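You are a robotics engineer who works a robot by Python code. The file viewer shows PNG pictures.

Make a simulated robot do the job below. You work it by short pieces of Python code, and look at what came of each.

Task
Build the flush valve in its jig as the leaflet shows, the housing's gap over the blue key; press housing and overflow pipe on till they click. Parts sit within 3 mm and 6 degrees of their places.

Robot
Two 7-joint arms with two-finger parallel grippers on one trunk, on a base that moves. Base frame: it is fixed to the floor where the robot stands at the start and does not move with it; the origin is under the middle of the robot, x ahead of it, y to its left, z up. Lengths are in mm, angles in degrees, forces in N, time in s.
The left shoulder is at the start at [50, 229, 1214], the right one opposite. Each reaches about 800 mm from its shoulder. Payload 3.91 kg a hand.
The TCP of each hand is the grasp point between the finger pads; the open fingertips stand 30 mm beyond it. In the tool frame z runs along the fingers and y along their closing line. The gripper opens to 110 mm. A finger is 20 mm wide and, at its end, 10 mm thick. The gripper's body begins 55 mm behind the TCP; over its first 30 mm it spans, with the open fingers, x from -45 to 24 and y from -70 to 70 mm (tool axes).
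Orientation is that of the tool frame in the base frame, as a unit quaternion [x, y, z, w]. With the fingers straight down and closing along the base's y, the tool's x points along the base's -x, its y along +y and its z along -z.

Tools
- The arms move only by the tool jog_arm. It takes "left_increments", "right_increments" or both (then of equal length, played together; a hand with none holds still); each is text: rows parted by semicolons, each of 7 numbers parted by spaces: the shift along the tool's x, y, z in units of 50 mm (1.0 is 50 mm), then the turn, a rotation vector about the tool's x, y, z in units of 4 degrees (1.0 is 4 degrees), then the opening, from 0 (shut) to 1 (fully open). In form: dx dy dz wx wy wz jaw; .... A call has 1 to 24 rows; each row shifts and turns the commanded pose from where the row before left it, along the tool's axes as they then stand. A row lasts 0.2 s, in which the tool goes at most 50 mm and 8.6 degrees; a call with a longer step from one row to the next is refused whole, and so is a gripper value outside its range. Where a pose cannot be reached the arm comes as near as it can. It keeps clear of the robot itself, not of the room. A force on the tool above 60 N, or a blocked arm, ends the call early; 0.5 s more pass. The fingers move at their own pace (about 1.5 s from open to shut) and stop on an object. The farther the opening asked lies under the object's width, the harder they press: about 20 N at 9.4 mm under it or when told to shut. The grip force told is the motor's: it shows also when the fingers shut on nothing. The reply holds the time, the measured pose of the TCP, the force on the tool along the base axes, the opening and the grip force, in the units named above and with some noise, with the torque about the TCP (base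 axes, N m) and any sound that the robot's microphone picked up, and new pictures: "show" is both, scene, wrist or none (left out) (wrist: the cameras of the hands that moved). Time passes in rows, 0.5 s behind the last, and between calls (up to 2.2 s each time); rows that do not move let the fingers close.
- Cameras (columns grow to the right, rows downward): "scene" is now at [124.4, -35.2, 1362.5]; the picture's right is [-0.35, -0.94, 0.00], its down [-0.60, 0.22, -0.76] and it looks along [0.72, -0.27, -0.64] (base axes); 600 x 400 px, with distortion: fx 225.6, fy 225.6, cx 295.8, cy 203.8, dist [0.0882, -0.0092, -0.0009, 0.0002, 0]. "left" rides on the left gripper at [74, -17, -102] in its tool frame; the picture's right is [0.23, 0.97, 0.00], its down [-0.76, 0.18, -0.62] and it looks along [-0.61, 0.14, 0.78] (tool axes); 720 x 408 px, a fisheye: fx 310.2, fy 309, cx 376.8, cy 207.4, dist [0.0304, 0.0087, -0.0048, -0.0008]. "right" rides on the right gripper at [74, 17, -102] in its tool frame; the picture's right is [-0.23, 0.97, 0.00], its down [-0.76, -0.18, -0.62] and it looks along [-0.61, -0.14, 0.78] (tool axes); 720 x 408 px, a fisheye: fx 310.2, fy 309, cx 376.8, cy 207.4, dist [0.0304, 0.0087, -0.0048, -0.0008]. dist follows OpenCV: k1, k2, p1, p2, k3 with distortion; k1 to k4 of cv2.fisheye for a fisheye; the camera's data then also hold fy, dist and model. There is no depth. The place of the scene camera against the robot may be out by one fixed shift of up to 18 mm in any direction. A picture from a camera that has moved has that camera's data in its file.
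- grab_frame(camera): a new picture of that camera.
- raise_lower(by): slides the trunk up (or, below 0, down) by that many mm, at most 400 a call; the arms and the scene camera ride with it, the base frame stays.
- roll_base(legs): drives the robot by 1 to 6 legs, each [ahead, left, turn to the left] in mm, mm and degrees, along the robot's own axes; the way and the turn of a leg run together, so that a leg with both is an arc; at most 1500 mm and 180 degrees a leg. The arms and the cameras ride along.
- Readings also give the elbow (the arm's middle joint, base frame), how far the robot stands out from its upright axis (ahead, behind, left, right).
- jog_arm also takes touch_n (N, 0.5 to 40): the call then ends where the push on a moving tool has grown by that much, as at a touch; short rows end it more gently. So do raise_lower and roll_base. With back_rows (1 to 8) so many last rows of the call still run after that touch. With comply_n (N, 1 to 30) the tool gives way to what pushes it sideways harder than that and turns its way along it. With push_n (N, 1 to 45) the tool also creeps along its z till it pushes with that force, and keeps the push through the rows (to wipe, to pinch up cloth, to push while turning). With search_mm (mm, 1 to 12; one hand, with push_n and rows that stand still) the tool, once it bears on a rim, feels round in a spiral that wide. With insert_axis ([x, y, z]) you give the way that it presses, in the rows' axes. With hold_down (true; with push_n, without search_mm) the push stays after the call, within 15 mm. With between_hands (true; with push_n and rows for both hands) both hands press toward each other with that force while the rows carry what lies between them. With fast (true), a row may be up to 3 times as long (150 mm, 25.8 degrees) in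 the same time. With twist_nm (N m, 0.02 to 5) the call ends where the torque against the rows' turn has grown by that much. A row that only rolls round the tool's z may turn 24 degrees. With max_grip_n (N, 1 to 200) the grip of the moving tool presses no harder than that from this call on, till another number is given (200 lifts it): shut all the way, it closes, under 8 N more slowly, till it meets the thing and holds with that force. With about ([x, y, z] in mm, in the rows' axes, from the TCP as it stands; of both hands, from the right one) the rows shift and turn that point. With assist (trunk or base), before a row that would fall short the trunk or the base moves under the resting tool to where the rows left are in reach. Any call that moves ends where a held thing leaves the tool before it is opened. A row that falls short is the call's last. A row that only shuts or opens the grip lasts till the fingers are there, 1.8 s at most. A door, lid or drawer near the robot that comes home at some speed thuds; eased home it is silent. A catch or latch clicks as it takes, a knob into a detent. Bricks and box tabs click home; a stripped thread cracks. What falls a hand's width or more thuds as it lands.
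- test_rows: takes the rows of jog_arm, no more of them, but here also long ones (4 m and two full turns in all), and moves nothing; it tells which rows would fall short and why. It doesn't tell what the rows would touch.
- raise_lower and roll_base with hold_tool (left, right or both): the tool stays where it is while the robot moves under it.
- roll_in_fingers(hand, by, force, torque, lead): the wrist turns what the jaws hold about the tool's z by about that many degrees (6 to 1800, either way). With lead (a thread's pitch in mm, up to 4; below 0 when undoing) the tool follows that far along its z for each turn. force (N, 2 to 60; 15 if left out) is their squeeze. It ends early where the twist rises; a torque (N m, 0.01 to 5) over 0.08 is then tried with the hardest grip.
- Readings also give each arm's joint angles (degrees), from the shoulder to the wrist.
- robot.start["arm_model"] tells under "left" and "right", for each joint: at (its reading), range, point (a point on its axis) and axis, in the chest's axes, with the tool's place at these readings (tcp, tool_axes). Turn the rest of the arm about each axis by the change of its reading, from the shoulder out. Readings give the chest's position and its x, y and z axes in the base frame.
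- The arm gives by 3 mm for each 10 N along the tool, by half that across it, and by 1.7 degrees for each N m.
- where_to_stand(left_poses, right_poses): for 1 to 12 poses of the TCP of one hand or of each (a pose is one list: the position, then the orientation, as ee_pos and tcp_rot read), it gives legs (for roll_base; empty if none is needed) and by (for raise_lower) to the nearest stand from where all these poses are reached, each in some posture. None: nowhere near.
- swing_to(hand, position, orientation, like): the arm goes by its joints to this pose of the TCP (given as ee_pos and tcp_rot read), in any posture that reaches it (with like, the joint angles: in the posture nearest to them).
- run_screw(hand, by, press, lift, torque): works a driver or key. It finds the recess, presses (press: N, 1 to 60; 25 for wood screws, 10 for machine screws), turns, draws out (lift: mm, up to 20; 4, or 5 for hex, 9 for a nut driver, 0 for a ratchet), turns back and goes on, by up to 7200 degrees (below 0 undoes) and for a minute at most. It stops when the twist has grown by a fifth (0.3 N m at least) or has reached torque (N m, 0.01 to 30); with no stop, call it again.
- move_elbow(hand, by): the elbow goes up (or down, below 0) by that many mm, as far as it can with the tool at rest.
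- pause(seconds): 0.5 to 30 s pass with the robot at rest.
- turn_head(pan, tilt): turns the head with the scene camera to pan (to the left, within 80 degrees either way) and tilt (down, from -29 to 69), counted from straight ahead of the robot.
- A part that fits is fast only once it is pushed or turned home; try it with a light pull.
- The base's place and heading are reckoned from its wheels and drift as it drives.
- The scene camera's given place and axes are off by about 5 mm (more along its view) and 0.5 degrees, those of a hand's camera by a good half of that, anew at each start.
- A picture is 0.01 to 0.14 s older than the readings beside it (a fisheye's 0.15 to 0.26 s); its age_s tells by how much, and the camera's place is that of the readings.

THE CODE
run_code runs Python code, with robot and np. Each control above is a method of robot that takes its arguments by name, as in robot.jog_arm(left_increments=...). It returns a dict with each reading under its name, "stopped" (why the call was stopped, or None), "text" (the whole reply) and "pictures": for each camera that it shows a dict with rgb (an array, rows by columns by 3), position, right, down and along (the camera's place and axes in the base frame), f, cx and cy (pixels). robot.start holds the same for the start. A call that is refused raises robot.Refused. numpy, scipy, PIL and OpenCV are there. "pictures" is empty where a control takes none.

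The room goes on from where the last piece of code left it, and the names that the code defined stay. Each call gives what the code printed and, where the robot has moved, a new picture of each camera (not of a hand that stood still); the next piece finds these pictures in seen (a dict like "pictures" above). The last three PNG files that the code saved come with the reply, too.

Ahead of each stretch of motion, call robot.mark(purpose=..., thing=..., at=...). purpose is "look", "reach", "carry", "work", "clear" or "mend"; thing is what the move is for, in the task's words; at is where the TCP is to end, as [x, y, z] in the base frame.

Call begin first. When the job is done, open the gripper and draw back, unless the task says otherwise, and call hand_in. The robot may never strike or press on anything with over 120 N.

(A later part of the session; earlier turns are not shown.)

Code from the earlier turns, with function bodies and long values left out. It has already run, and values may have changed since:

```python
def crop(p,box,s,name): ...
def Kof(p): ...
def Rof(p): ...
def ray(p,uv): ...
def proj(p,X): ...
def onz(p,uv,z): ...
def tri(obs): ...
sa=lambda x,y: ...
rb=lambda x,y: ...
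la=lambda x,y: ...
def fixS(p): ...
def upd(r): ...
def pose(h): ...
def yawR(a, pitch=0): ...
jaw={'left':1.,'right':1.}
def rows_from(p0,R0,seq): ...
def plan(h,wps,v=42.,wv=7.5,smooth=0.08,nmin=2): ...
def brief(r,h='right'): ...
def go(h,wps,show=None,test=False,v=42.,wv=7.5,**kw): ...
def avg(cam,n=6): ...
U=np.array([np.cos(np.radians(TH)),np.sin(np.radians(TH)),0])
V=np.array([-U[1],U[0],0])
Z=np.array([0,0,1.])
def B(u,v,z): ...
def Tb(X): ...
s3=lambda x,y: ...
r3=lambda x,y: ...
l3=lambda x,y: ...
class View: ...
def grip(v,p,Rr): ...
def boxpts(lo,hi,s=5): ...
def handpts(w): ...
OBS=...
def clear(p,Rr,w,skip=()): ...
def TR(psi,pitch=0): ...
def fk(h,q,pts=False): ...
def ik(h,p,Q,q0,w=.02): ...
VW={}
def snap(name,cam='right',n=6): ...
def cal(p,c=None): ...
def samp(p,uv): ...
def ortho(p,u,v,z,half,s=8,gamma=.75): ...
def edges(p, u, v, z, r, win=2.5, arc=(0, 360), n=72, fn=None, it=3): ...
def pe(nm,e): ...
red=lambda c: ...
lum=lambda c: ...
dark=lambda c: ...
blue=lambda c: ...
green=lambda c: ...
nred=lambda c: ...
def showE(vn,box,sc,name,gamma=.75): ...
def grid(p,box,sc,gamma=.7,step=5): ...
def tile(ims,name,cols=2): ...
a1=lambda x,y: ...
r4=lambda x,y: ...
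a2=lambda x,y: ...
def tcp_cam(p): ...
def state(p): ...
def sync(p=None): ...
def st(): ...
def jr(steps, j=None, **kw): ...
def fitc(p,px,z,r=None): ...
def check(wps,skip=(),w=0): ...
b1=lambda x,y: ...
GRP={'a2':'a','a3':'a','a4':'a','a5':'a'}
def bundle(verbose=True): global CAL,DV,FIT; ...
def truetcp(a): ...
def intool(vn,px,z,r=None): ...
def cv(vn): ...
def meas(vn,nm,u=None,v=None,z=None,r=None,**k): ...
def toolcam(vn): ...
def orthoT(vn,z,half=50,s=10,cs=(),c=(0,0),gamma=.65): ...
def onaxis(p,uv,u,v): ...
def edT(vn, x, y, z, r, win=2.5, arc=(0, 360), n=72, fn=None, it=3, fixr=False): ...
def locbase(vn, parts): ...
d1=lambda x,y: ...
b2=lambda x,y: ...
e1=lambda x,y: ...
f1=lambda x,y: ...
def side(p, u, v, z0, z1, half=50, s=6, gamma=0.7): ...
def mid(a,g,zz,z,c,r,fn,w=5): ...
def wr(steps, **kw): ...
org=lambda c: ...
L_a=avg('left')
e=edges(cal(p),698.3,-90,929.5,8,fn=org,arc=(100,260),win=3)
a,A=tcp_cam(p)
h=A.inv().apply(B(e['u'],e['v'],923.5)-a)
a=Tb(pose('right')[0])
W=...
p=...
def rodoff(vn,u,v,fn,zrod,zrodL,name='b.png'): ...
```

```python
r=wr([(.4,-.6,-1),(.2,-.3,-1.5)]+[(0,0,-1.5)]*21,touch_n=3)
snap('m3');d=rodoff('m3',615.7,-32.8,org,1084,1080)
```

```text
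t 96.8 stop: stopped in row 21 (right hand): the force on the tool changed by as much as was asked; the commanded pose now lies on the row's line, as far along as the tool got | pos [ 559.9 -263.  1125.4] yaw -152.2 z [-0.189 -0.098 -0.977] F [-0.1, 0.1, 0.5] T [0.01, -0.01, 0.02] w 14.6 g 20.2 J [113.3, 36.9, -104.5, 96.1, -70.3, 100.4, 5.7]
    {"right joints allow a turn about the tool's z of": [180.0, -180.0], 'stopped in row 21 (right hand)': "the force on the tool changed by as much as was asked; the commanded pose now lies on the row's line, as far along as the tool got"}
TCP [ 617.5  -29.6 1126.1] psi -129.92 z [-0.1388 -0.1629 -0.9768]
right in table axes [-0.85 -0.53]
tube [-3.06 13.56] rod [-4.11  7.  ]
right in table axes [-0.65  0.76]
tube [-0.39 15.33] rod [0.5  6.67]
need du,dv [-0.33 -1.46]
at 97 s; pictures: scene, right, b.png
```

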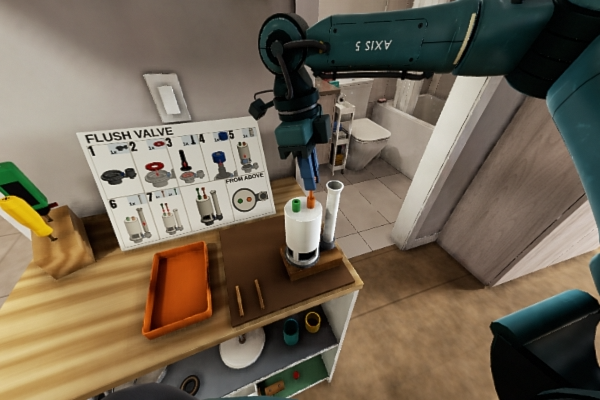

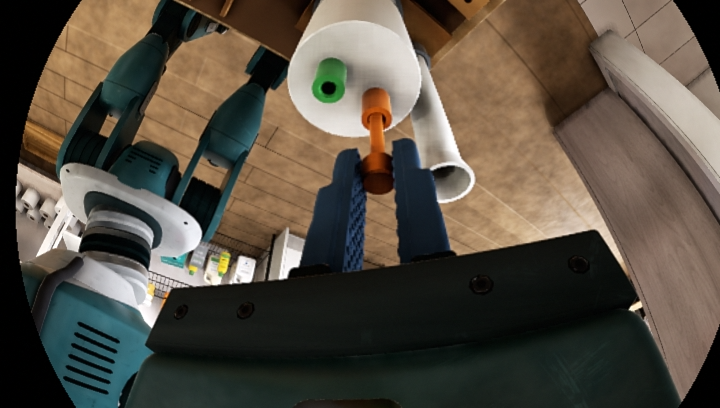

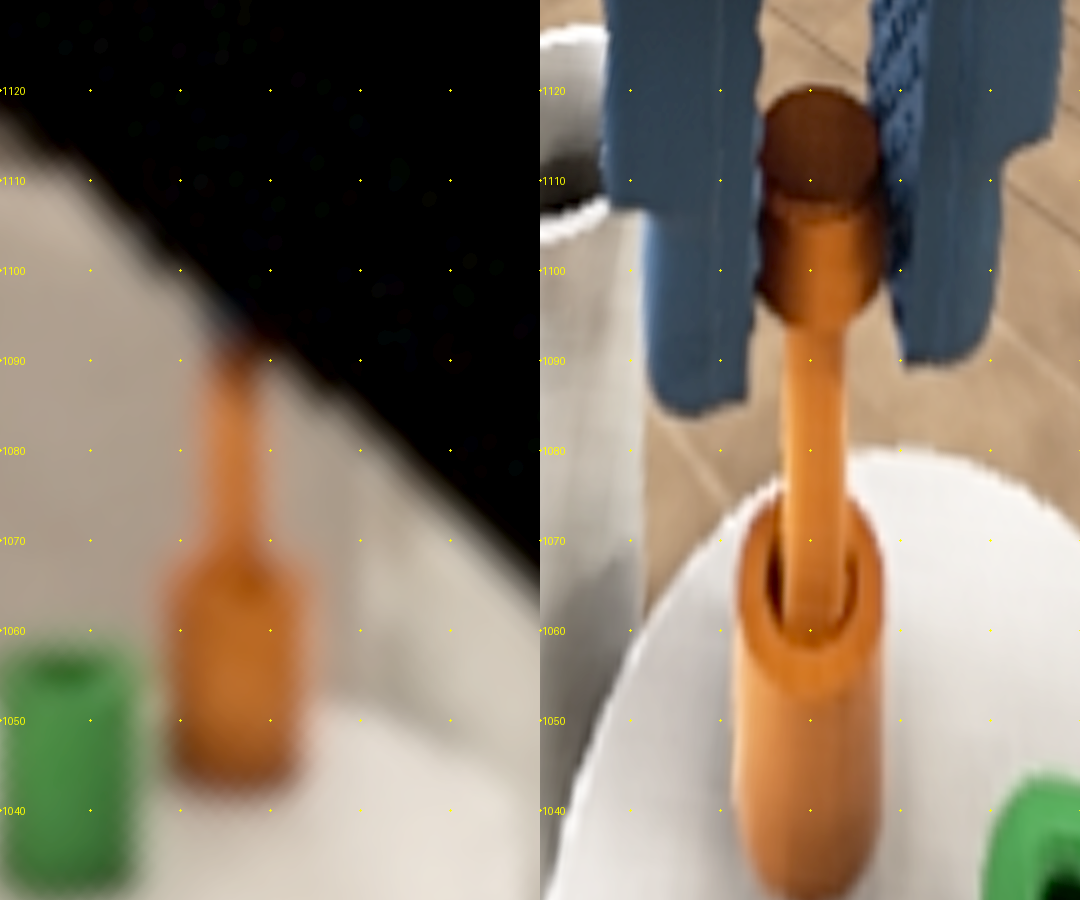

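```python
OBS['orod']=(615.7,-32.8,8,1113)
W=[(B(650,5,1140),TR(-135,12),.29),(B(715,-25,1105),TR(-165,12),.29),(B(714,-47,1020),TR(-180,12),.29),(B(709.5,-48,974),TR(-180,12),.29)]
jaw['right']=.28;ok=check(W);jaw['right']=0
if ok>2:
    robot.mark(purpose='clear',thing='orange push rod',at=B(650,5,1140).round().tolist())
    r=jr([(0,0,0)],j=.28)
    robot.mark(purpose='reach',thing='green push rod',at=B(704,-48.6,944.5).round().tolist())
    r=go('right',W,v=32);st()
    p=snap('n1')
    e=edges(cal(p),699.5,-48.6,929.5,7.5,fn=green,arc=(100,260),win=4);pe('head',e)
    a,A=tcp_cam(p);h=A.inv().apply(B(e['u'],e['v'],923.5)-a);print('head centre in tool',h)
    ortho(cal(p),699,-48.6,929.5,40,9).save('b.png')
    View(avg('scene'),(260,140,370,290),7,.8).save('a.png')
```

```text
{'pipe': 25, 'housing': 20, 'tubes': 30, 'grod': 17, 'orod': 7, 'sock': 66, 'leaf': 65} 10 every row is in reach
t 97.3 stop: None | pos [ 559.8 -263.  1125.3] yaw -152.2 z [-0.189 -0.098 -0.977] F [-0.1, 0.3, -0.4] T [0.02, 0.0, 0.01] w 30.7 g 0.0 J [113.3, 36.9, -104.5, 96.1, -70.3, 100.4, 5.7]
    {'left_mean force': [0.26, 0.18, 0.22], 'right_mean force': [-0.18, -0.15, 0.46], "right joints allow a turn about the tool's z of": [180.0, -180.0]}
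TCP [ 617.4  -29.5 1126.1] psi -129.92 z [-0.1387 -0.163  -0.9768]
t 100.1 stop: None | pos [ 637.5 -314.8  973.7] yaw 157.6 z [-0.193  0.081 -0.978] F [-0.2, -0.6, 1.0] T [0.01, -0.01, 0.01] w 30.7 g 0.1 J [95.4, 28.8, -111.5, 67.0, -71.0, 84.5, 33.6]
    {"right joints allow a turn about the tool's z of": [150.0, -200.0]}
TCP [709.6 -48.6 975.6] psi 180.00 z [-0.209   0.0004 -0.9779]
head u 699.78 v -49.32 r 8.12 z 929.5 n 72 rms 0.07
head centre in tool [ 1.25650649  0.72918465 52.9654039 ]
at 100 s; pictures: scene, right, b.png, a.png
```

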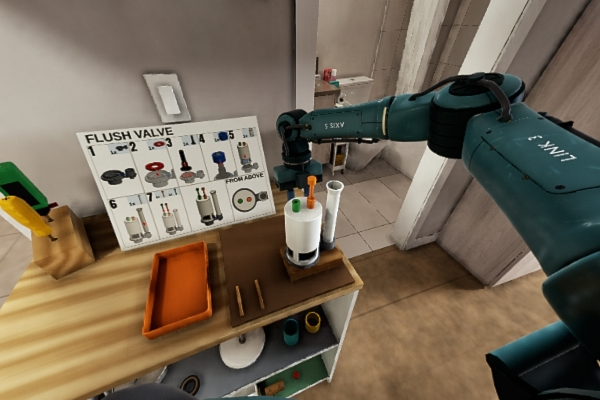

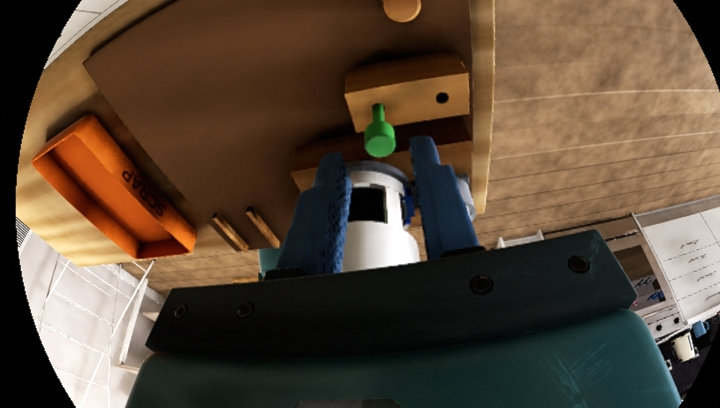

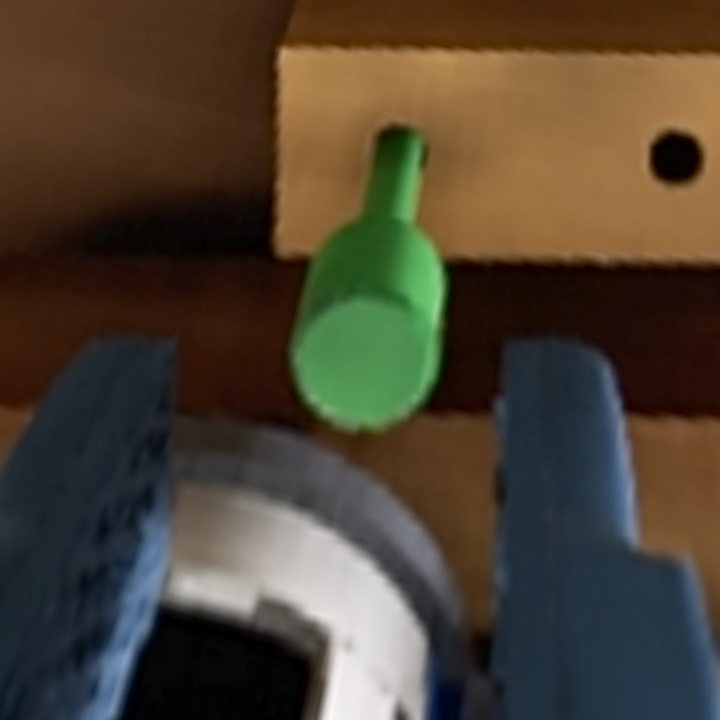

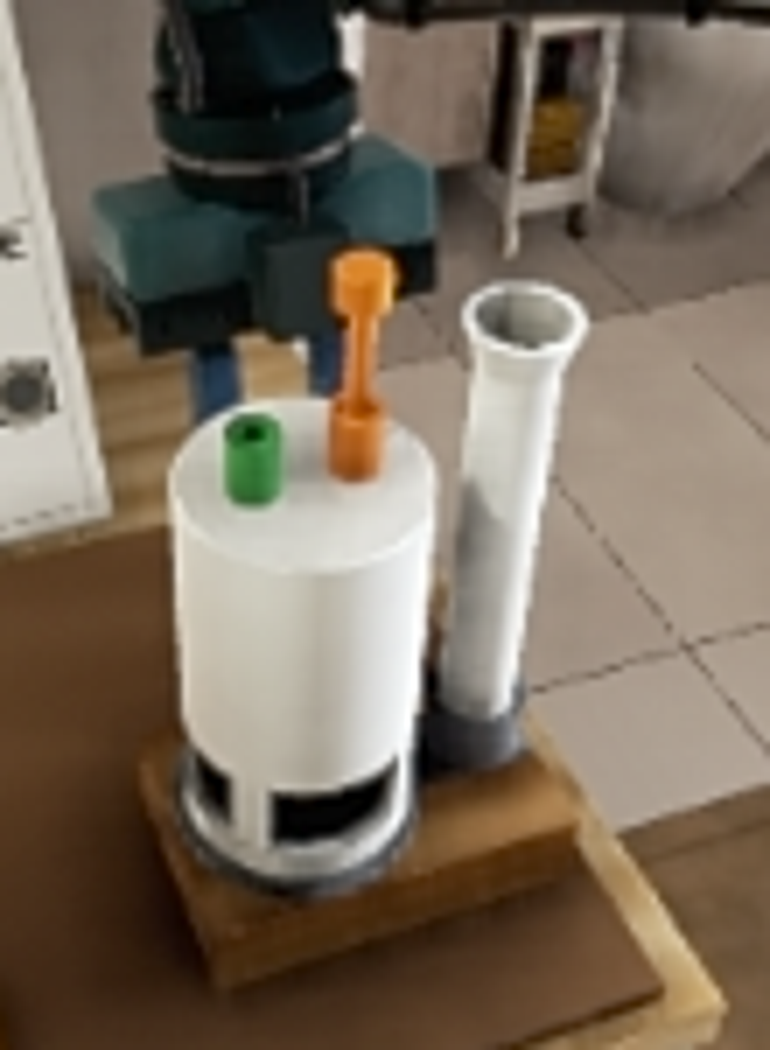

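```python
r=jr([(.5,.4,6.5),(.5,.3,12),(0,0,9),(0,0,5)],j=.28)
p=snap('n2');e=edges(cal(p),699.7,-49,929.5,7.8,fn=green,arc=(100,260),win=3);pe('head',e)
a,A=tcp_cam(p);h=A.inv().apply(B(e['u'],e['v'],923.5)-a);print('head centre in tool',h)
if abs(h[0])<3.5 and abs(h[1])<1.3 and 15<h[2]<25:
    r=jr([(0,0,0)],j=0);p=snap('n3')
View(p,(250,60,500,280),4.5,.8).save('a.png')
```

```text
t 101.3 stop: None | pos [ 631.6 -312.   942.5] yaw 157.6 z [-0.193  0.081 -0.978] F [0.1, -0.2, -0.8] T [0.02, 0.02, -0.02] w 30.7 g 0.1 J [92.3, 29.0, -112.2, 67.6, -72.6, 81.2, 34.0]
    {"right joints allow a turn about the tool's z of": [140.0, -200.0]}
TCP [704.2 -50.2 944.2] psi -179.89 z [-0.2086  0.001  -0.978 ]
head u 698.22 v -49.63 r 7.71 z 929.5 n 72 rms 0.07
head centre in tool [-1.49931176 -0.5379605  21.52641627]
t 102.1 stop: None | pos [ 631.7 -312.   942.4] yaw 157.6 z [-0.193  0.081 -0.978] F [-0.4, -0.6, 0.9] T [-0.03, -0.02, 0.01] w 14.5 g 19.9 J [92.3, 29.0, -112.2, 67.6, -72.6, 81.2, 34.0]
    {'left_mean force': [0.0, 0.19, 0.29], 'right_mean force': [-0.27, 0.22, -0.12], "right joints allow a turn about the tool's z of": [140.0, -200.0]}
TCP [704.2 -50.2 944.2] psi -179.88 z [-0.2084  0.001  -0.978 ]
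at 102 s; pictures: scene, right, a.png
```

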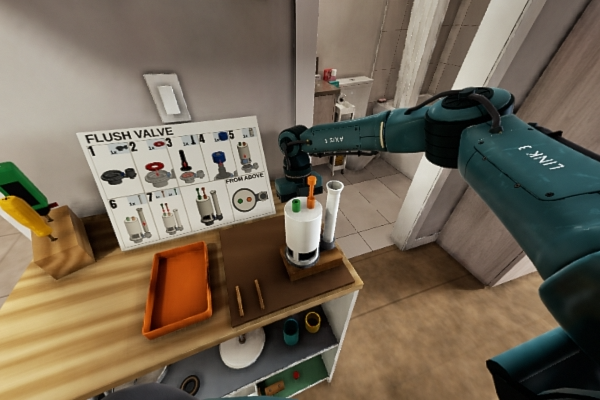

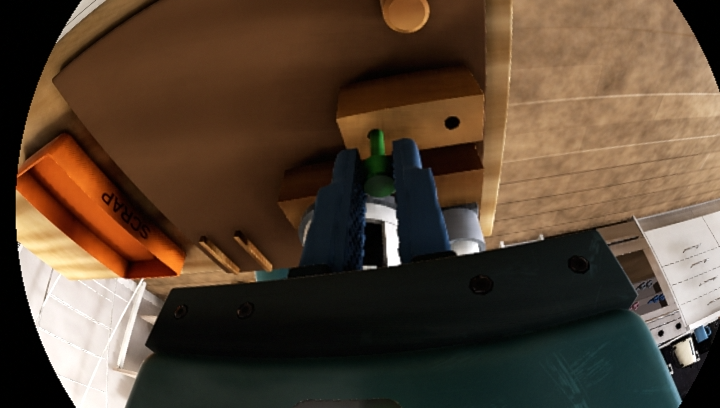

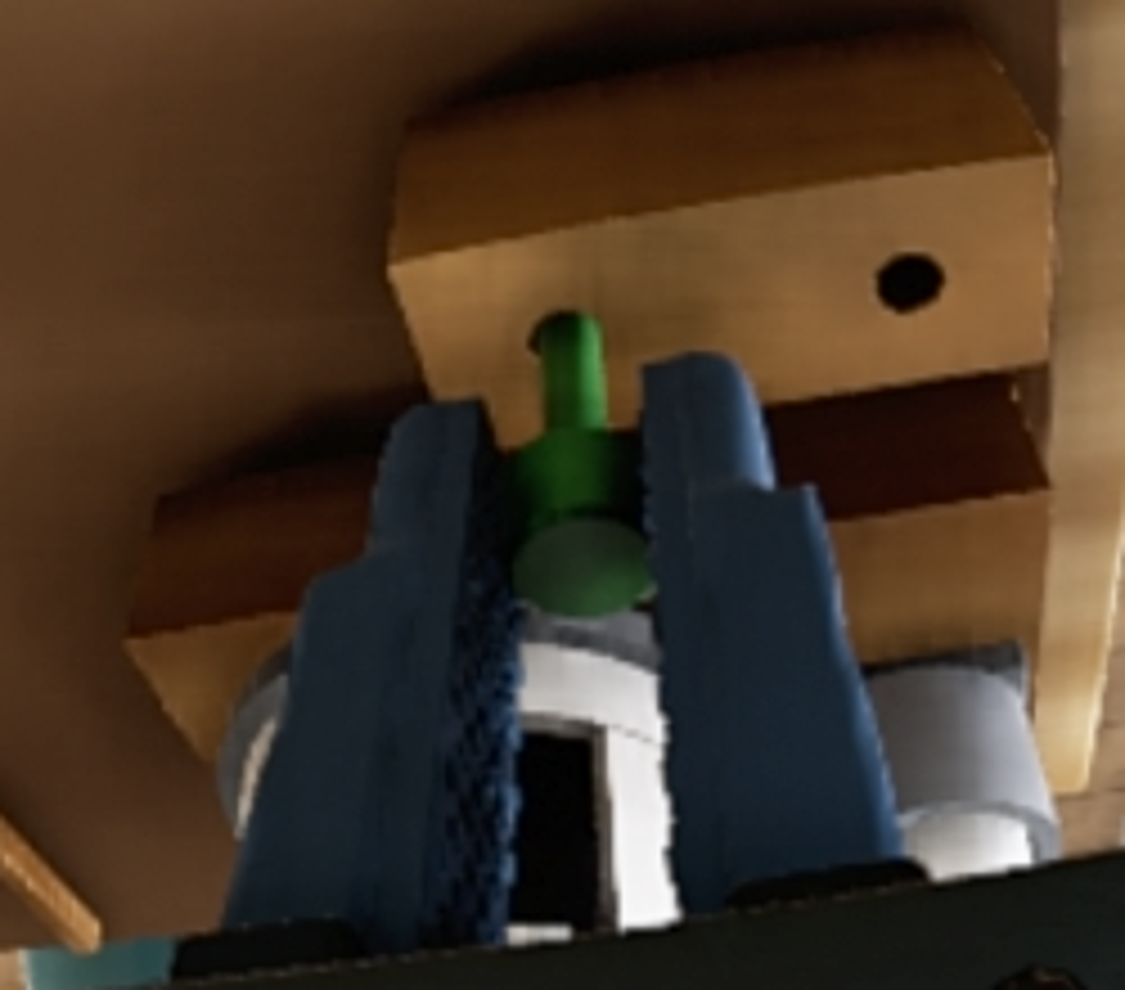

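```python
a=Tb(pose('right')[0])
W=[(B(a[0],a[1],1020),TR(-180,12)),(B(a[0],a[1]+8,1120),TR(-162,12)),(B(672,-10,1175),TR(-140,12)),(B(618.2,2.7,1163),TR(-120,12))]
print(clear(B(618.2,2.7,1126),TR(-120,12),26,('grod',)))
if check(W,skip=('grod',),w=16)>5:
    robot.mark(purpose='carry',thing='green push rod',at=B(618.2,2.7,1126).round().tolist())
    r=go('right',W,v=30);st()
    p=snap('o1')
    gr=lambda c:c[:,1]-.5*(c[:,0]+c[:,2])
    d=rodoff('o1',616.3,-.8,gr,1092,1090)
```

```text
{'pipe': 49, 'housing': 53, 'tubes': 29, 'orod': 8, 'sock': 181, 'leaf': 215}
{'pipe': 40, 'housing': 15, 'tubes': 32, 'orod': 24, 'sock': 58, 'leaf': 64} 11 every row is in reach
t 105.3 stop: None | pos [ 571.9 -231.6 1158.9] yaw -142.7 z [-0.16  -0.123 -0.979] F [0.9, -0.1, 0.2] T [-0.03, -0.01, 0.01] w 14.5 g 20.4 J [115.4, 31.7, -101.0, 93.8, -68.6, 103.2, -0.2]
    {"right joints allow a turn about the tool's z of": [190.0, -170.0]}
TCP [ 616.6    3.6 1160.5] psi -120.38 z [-0.1024 -0.1766 -0.9789]
right in table axes [-0.83 -0.56]
tube [-4.06 13.78] rod [-4.61  6.67]
right in table axes [-0.78  0.63]
tube [ 1.33 15.22] rod [2.33 6.56]
need du,dv [ 0.22 -1.32]
at 105 s; pictures: scene, right, b.png
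```

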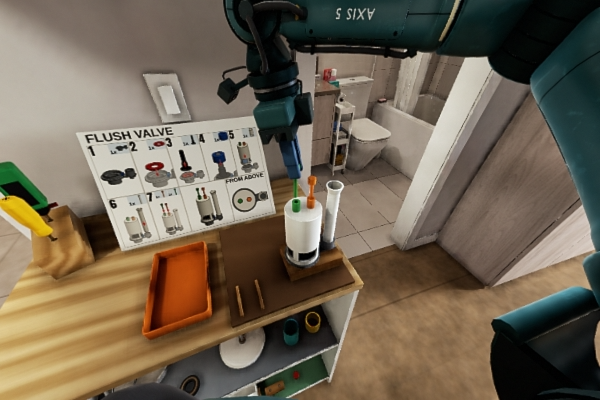

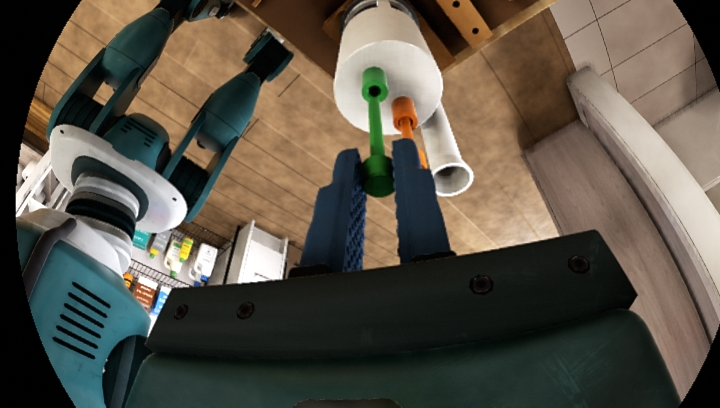

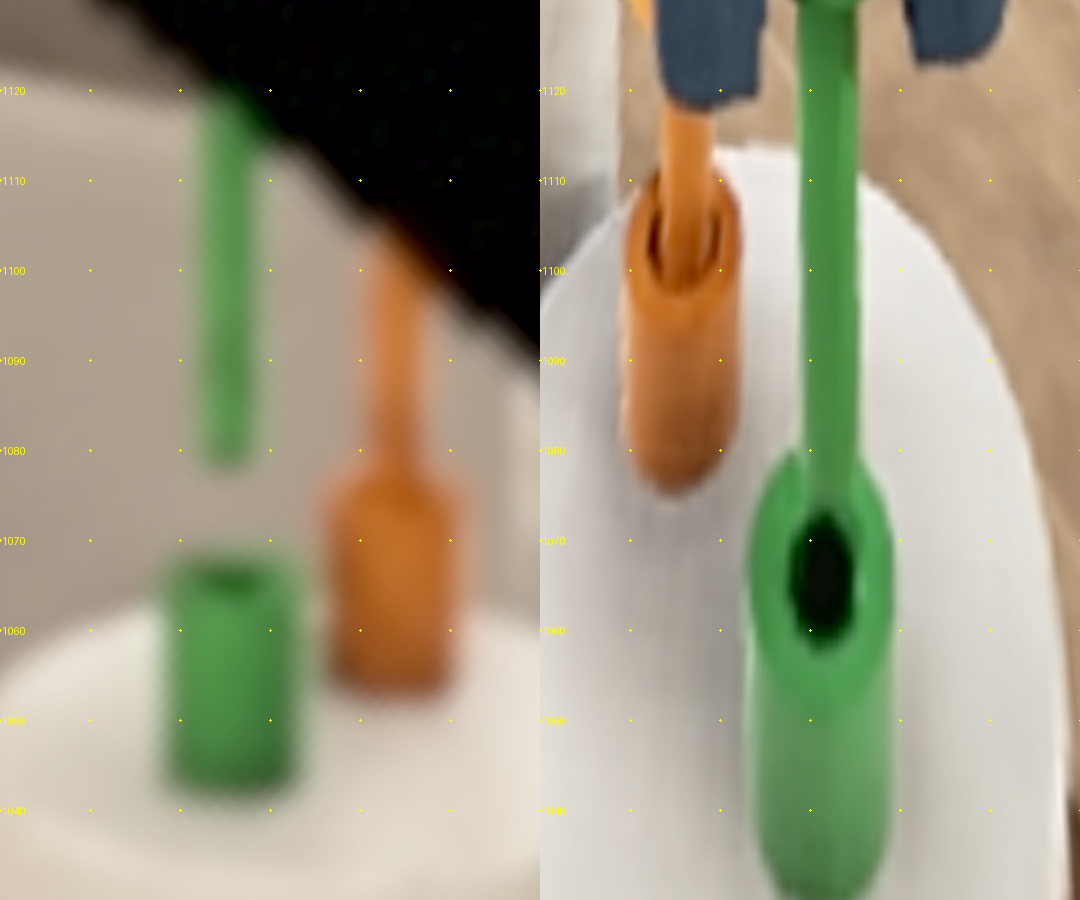

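```python
r=wr([(.1,-.6,-3),(.1,-.6,-4),(0,0,-2)])
snap('o2');d=rodoff('o2',616.3,-.8,gr,1088,1082,'a.png')
if np.linalg.norm(d)<2.5:
    k=.8 if np.linalg.norm(d)>.6 else 0
    r=wr([(.65*k*d[0],.65*k*d[1],-.8),(.35*k*d[0],.35*k*d[1],-1.2)]+[(0,0,-1.5)]*21,touch_n=3)
    snap('o3');d=rodoff('o3',616.3,-.8,gr,1084,1080)
```

```text
t 106.3 stop: None | pos [ 573.  -232.  1150.9] yaw -142.7 z [-0.161 -0.126 -0.979] F [0.5, 0.3, 0.4] T [0.01, -0.02, 0.02] w 14.5 g 20.1 J [114.6, 32.0, -101.4, 94.4, -69.3, 102.3, 0.1]
    {"right joints allow a turn about the tool's z of": [190.0, -170.0]}
TCP [ 617.5    3.3 1151.8] psi -120.52 z [-0.1019 -0.1753 -0.9792]
right in table axes [-0.83 -0.56]
tube [-3.94 14.  ] rod [-4.44  6.78]
right in table axes [-0.77  0.64]
tube [ 1.   15.67] rod [1.56 6.56]
need du,dv [-0.01 -0.88]
t 110.9 stop: stopped in row 21 (right hand): the force on the tool changed by as much as was asked; the commanded pose now lies on the row's line, as far along as the tool got | pos [ 572.6 -233.2 1123.8] yaw -142.7 z [-0.162 -0.124 -0.979] F [0.8, -0.1, 0.7] T [0.04, 0.03, 0.0] w 14.5 g 19.4 J [112.1, 32.6, -102.4, 96.0, -71.6, 99.8, 0.7]
    {"right joints allow a turn about the tool's z of": [190.0, -170.0], 'stopped in row 21 (right hand)': "the force on the tool changed by as much as was asked; the commanded pose now lies on the row's line, as far along as the tool got"}
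TCP [ 619.1    2.2 1125.3] psi -120.49 z [-0.1019 -0.1746 -0.9793]
right in table axes [-0.83 -0.56]
tube [-3.78 14.11] rod [-4.    6.78]
right in table axes [-0.76  0.65]
tube [-0.17 16.22] rod [-0.78  6.56]
need du,dv [-0.51  0.35]
at 111 s; pictures: scene, right, a.png, b.png
```

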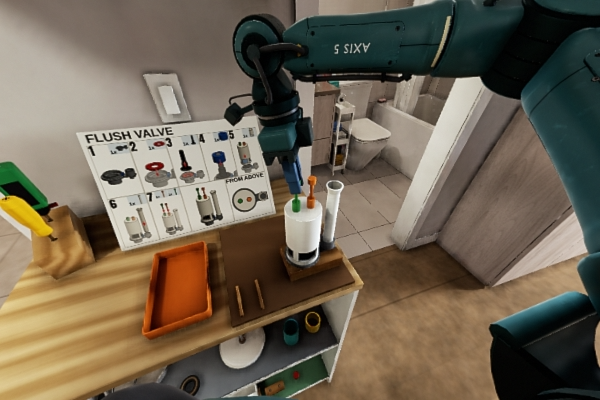

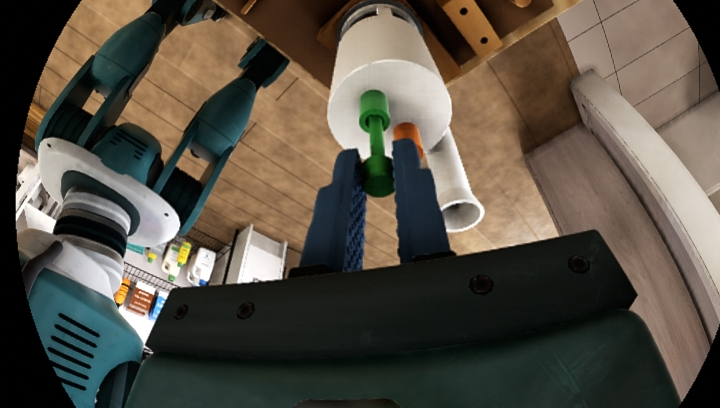

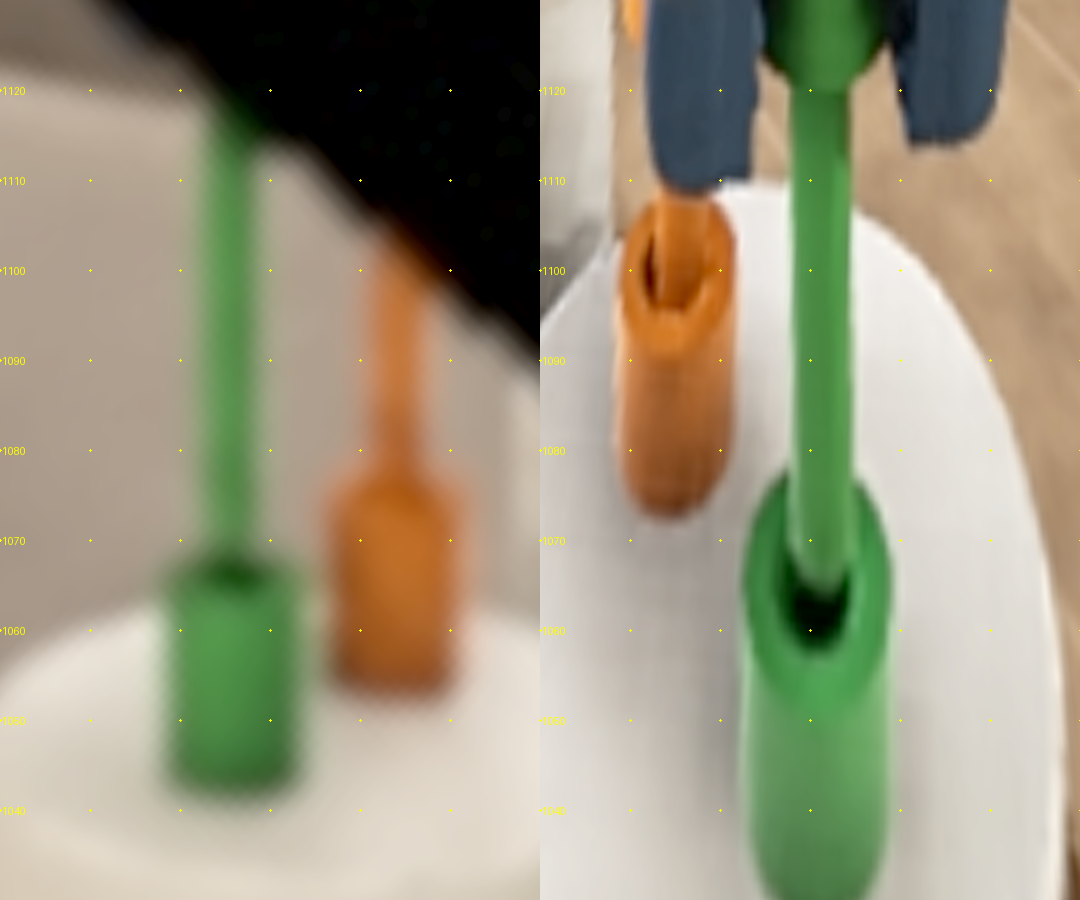

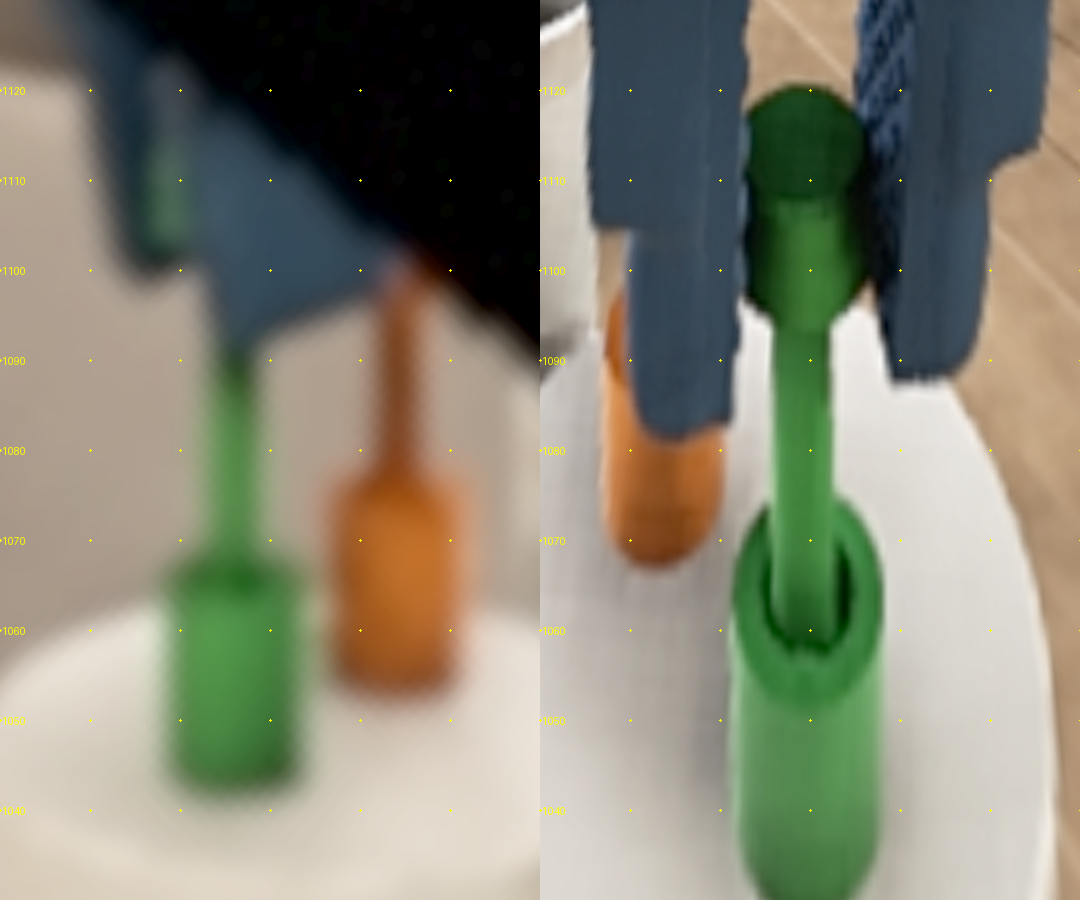

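```python
OBS['grod']=(616.3,-.8,8,1113)
W=[(B(624,10,1175),TR(-122,11),.32),(B(625,-60,1195),TR(-135,6),.7),(B(610,-190,1165),TR(-155,0),1)]
jaw['right']=.26;ok=check(W);jaw['right']=0
if ok>3:
    robot.mark(purpose='clear',thing='green push rod',at=B(610,-190,1165).round().tolist())
    r=jr([(0,0,0)],j=.26)
    r=go('right',W,v=34);st()
    p=snap('z1')
    View(p,(130,20,370,240),5,.8).save('a.png')
    Sz=avg('scene');View(Sz,(190,140,370,300),6.5,.8).save('b.png')
    tile([side(avg('left'),616,-17,840,1130,half=70,s=3.6)[0],side(L_a,616,-17,840,1130,half=70,s=3.6)[0]],'c.png')
```

```text
{'pipe': 51, 'housing': 58, 'tubes': 34, 'grod': 6, 'orod': 9, 'sock': 186, 'leaf': 215} 8 every row is in reach
t 111.5 stop: None | pos [ 572.6 -233.2 1123.8] yaw -142.7 z [-0.162 -0.124 -0.979] F [-0.5, 0.0, -0.4] T [-0.01, 0.01, 0.02] w 28.8 g 0.0 J [112.1, 32.6, -102.4, 96.0, -71.6, 99.8, 0.7]
    {'left_mean force': [-0.11, -0.16, 0.2], 'right_mean force': [0.08, 0.2, 0.2], "right joints allow a turn about the tool's z of": [190.0, -170.0]}
TCP [ 619.1    2.2 1125.3] psi -120.49 z [-0.102  -0.1746 -0.9793]
t 114.0 stop: None | pos [ 489.9 -406.1 1165.6] yaw -176.9 z [-0.002 -0.01  -1.   ] F [0.3, -0.4, 0.1] T [-0.01, 0.02, 0.0] w 110.0 g 0.0 J [119.3, 64.1, -102.6, 98.4, -75.8, 102.0, 8.1]
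    {"right joints allow a turn about the tool's z of": [160.0, -180.0]}
TCP [ 607.3 -189.4 1166.2] psi -154.51 z [ 0.003  -0.0056 -1.    ]
right in table axes [-0.84 -0.55]
right in table axes [-0.84 -0.55]
at 114 s; pictures: scene, right, a.png, b.png, c.png
```

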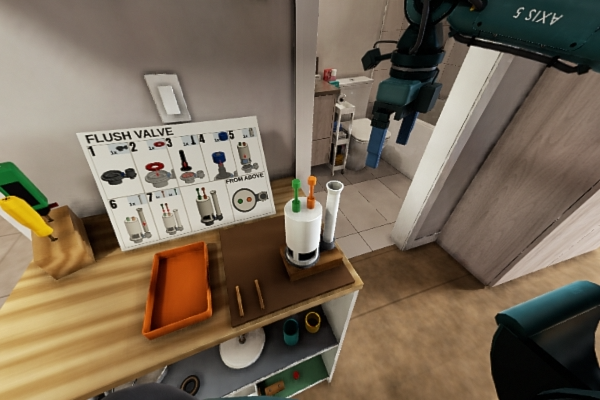

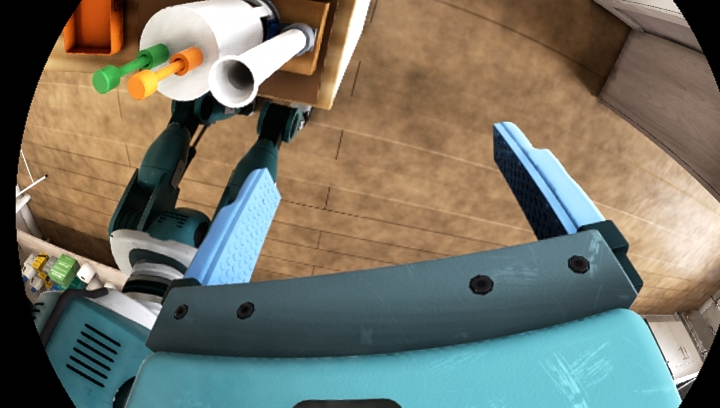

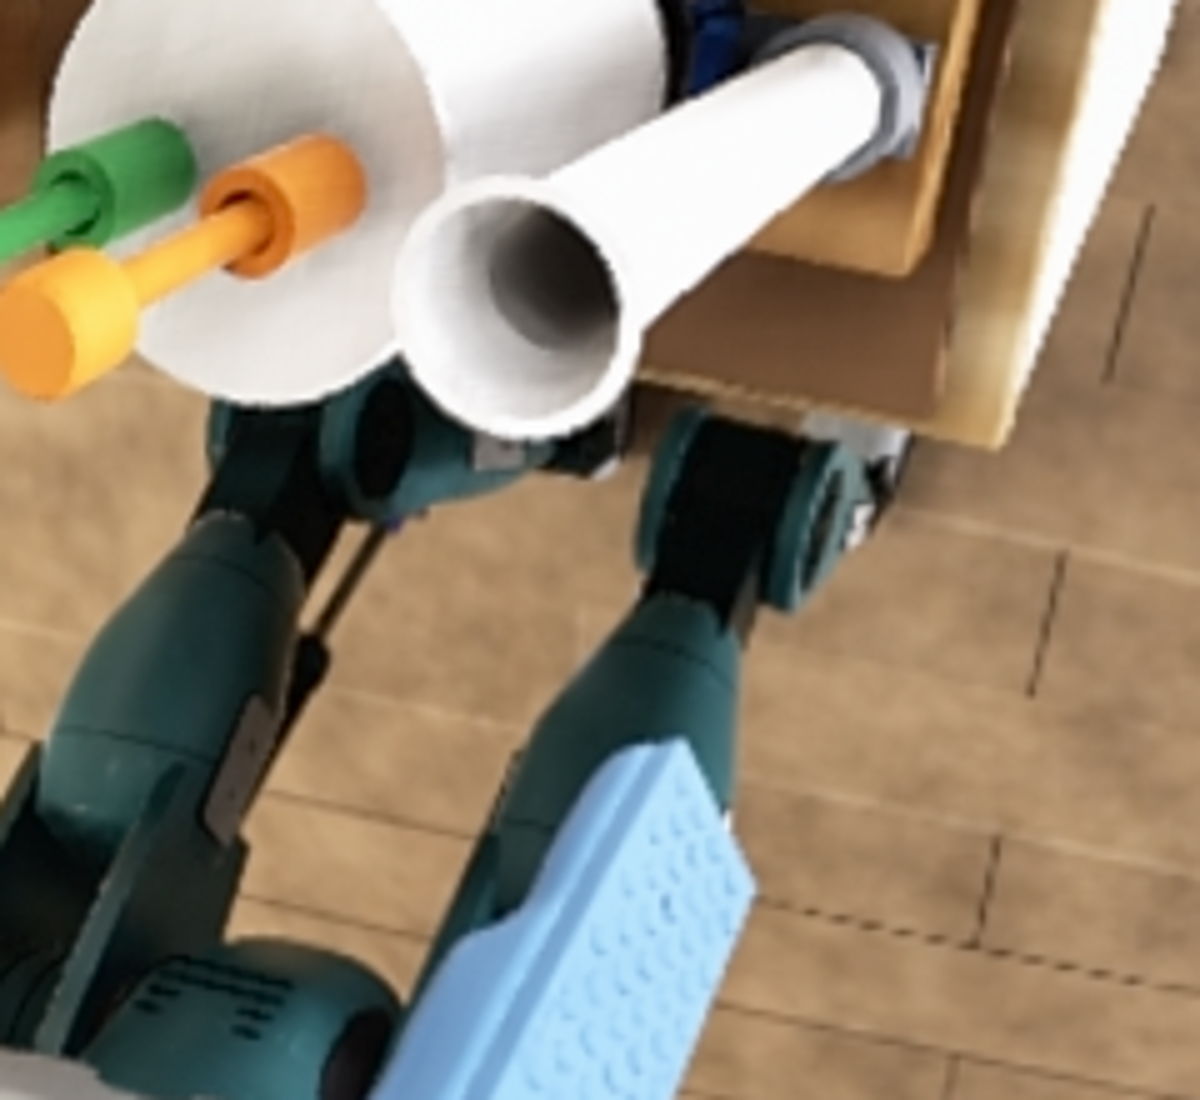

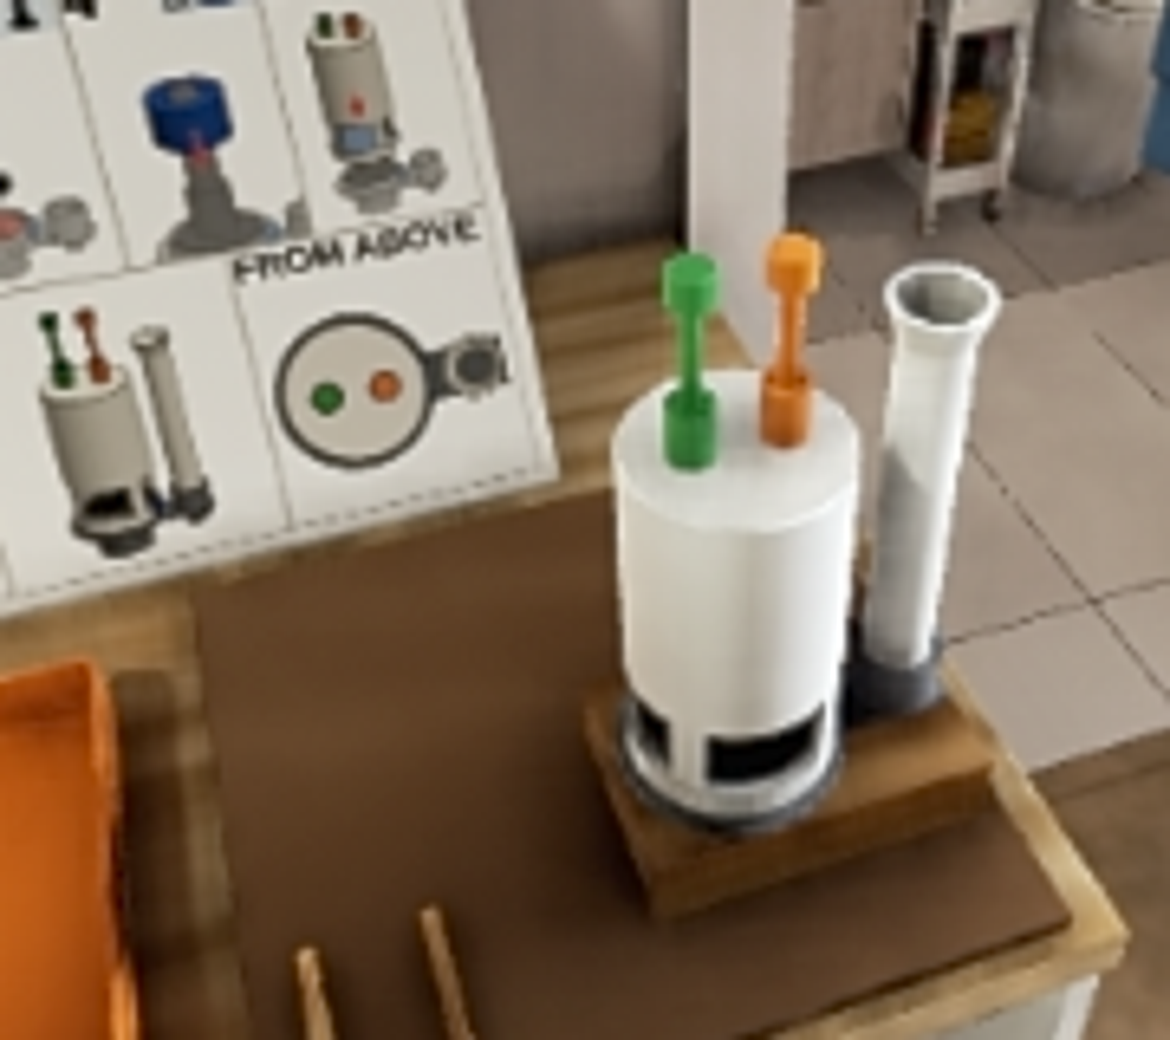

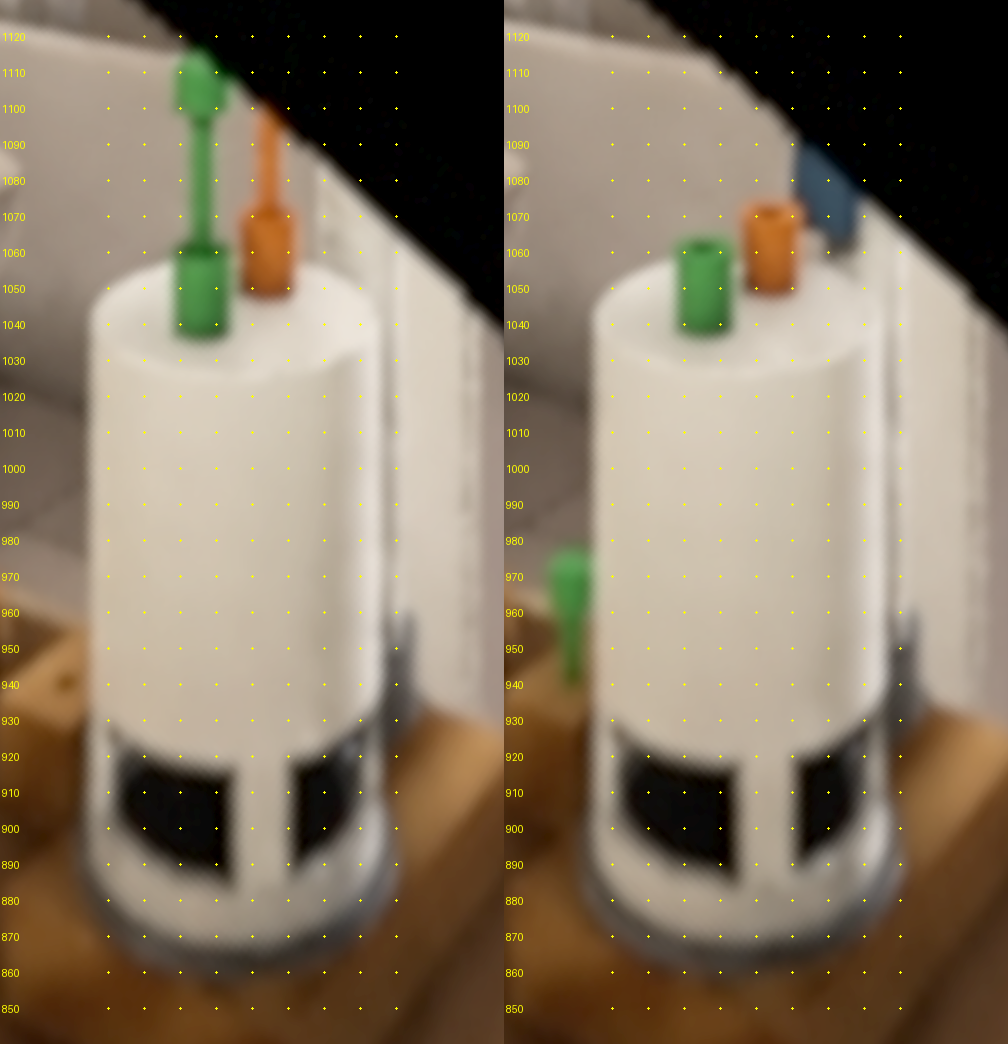

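Request:
hand_in()

```text
Handed in.
```

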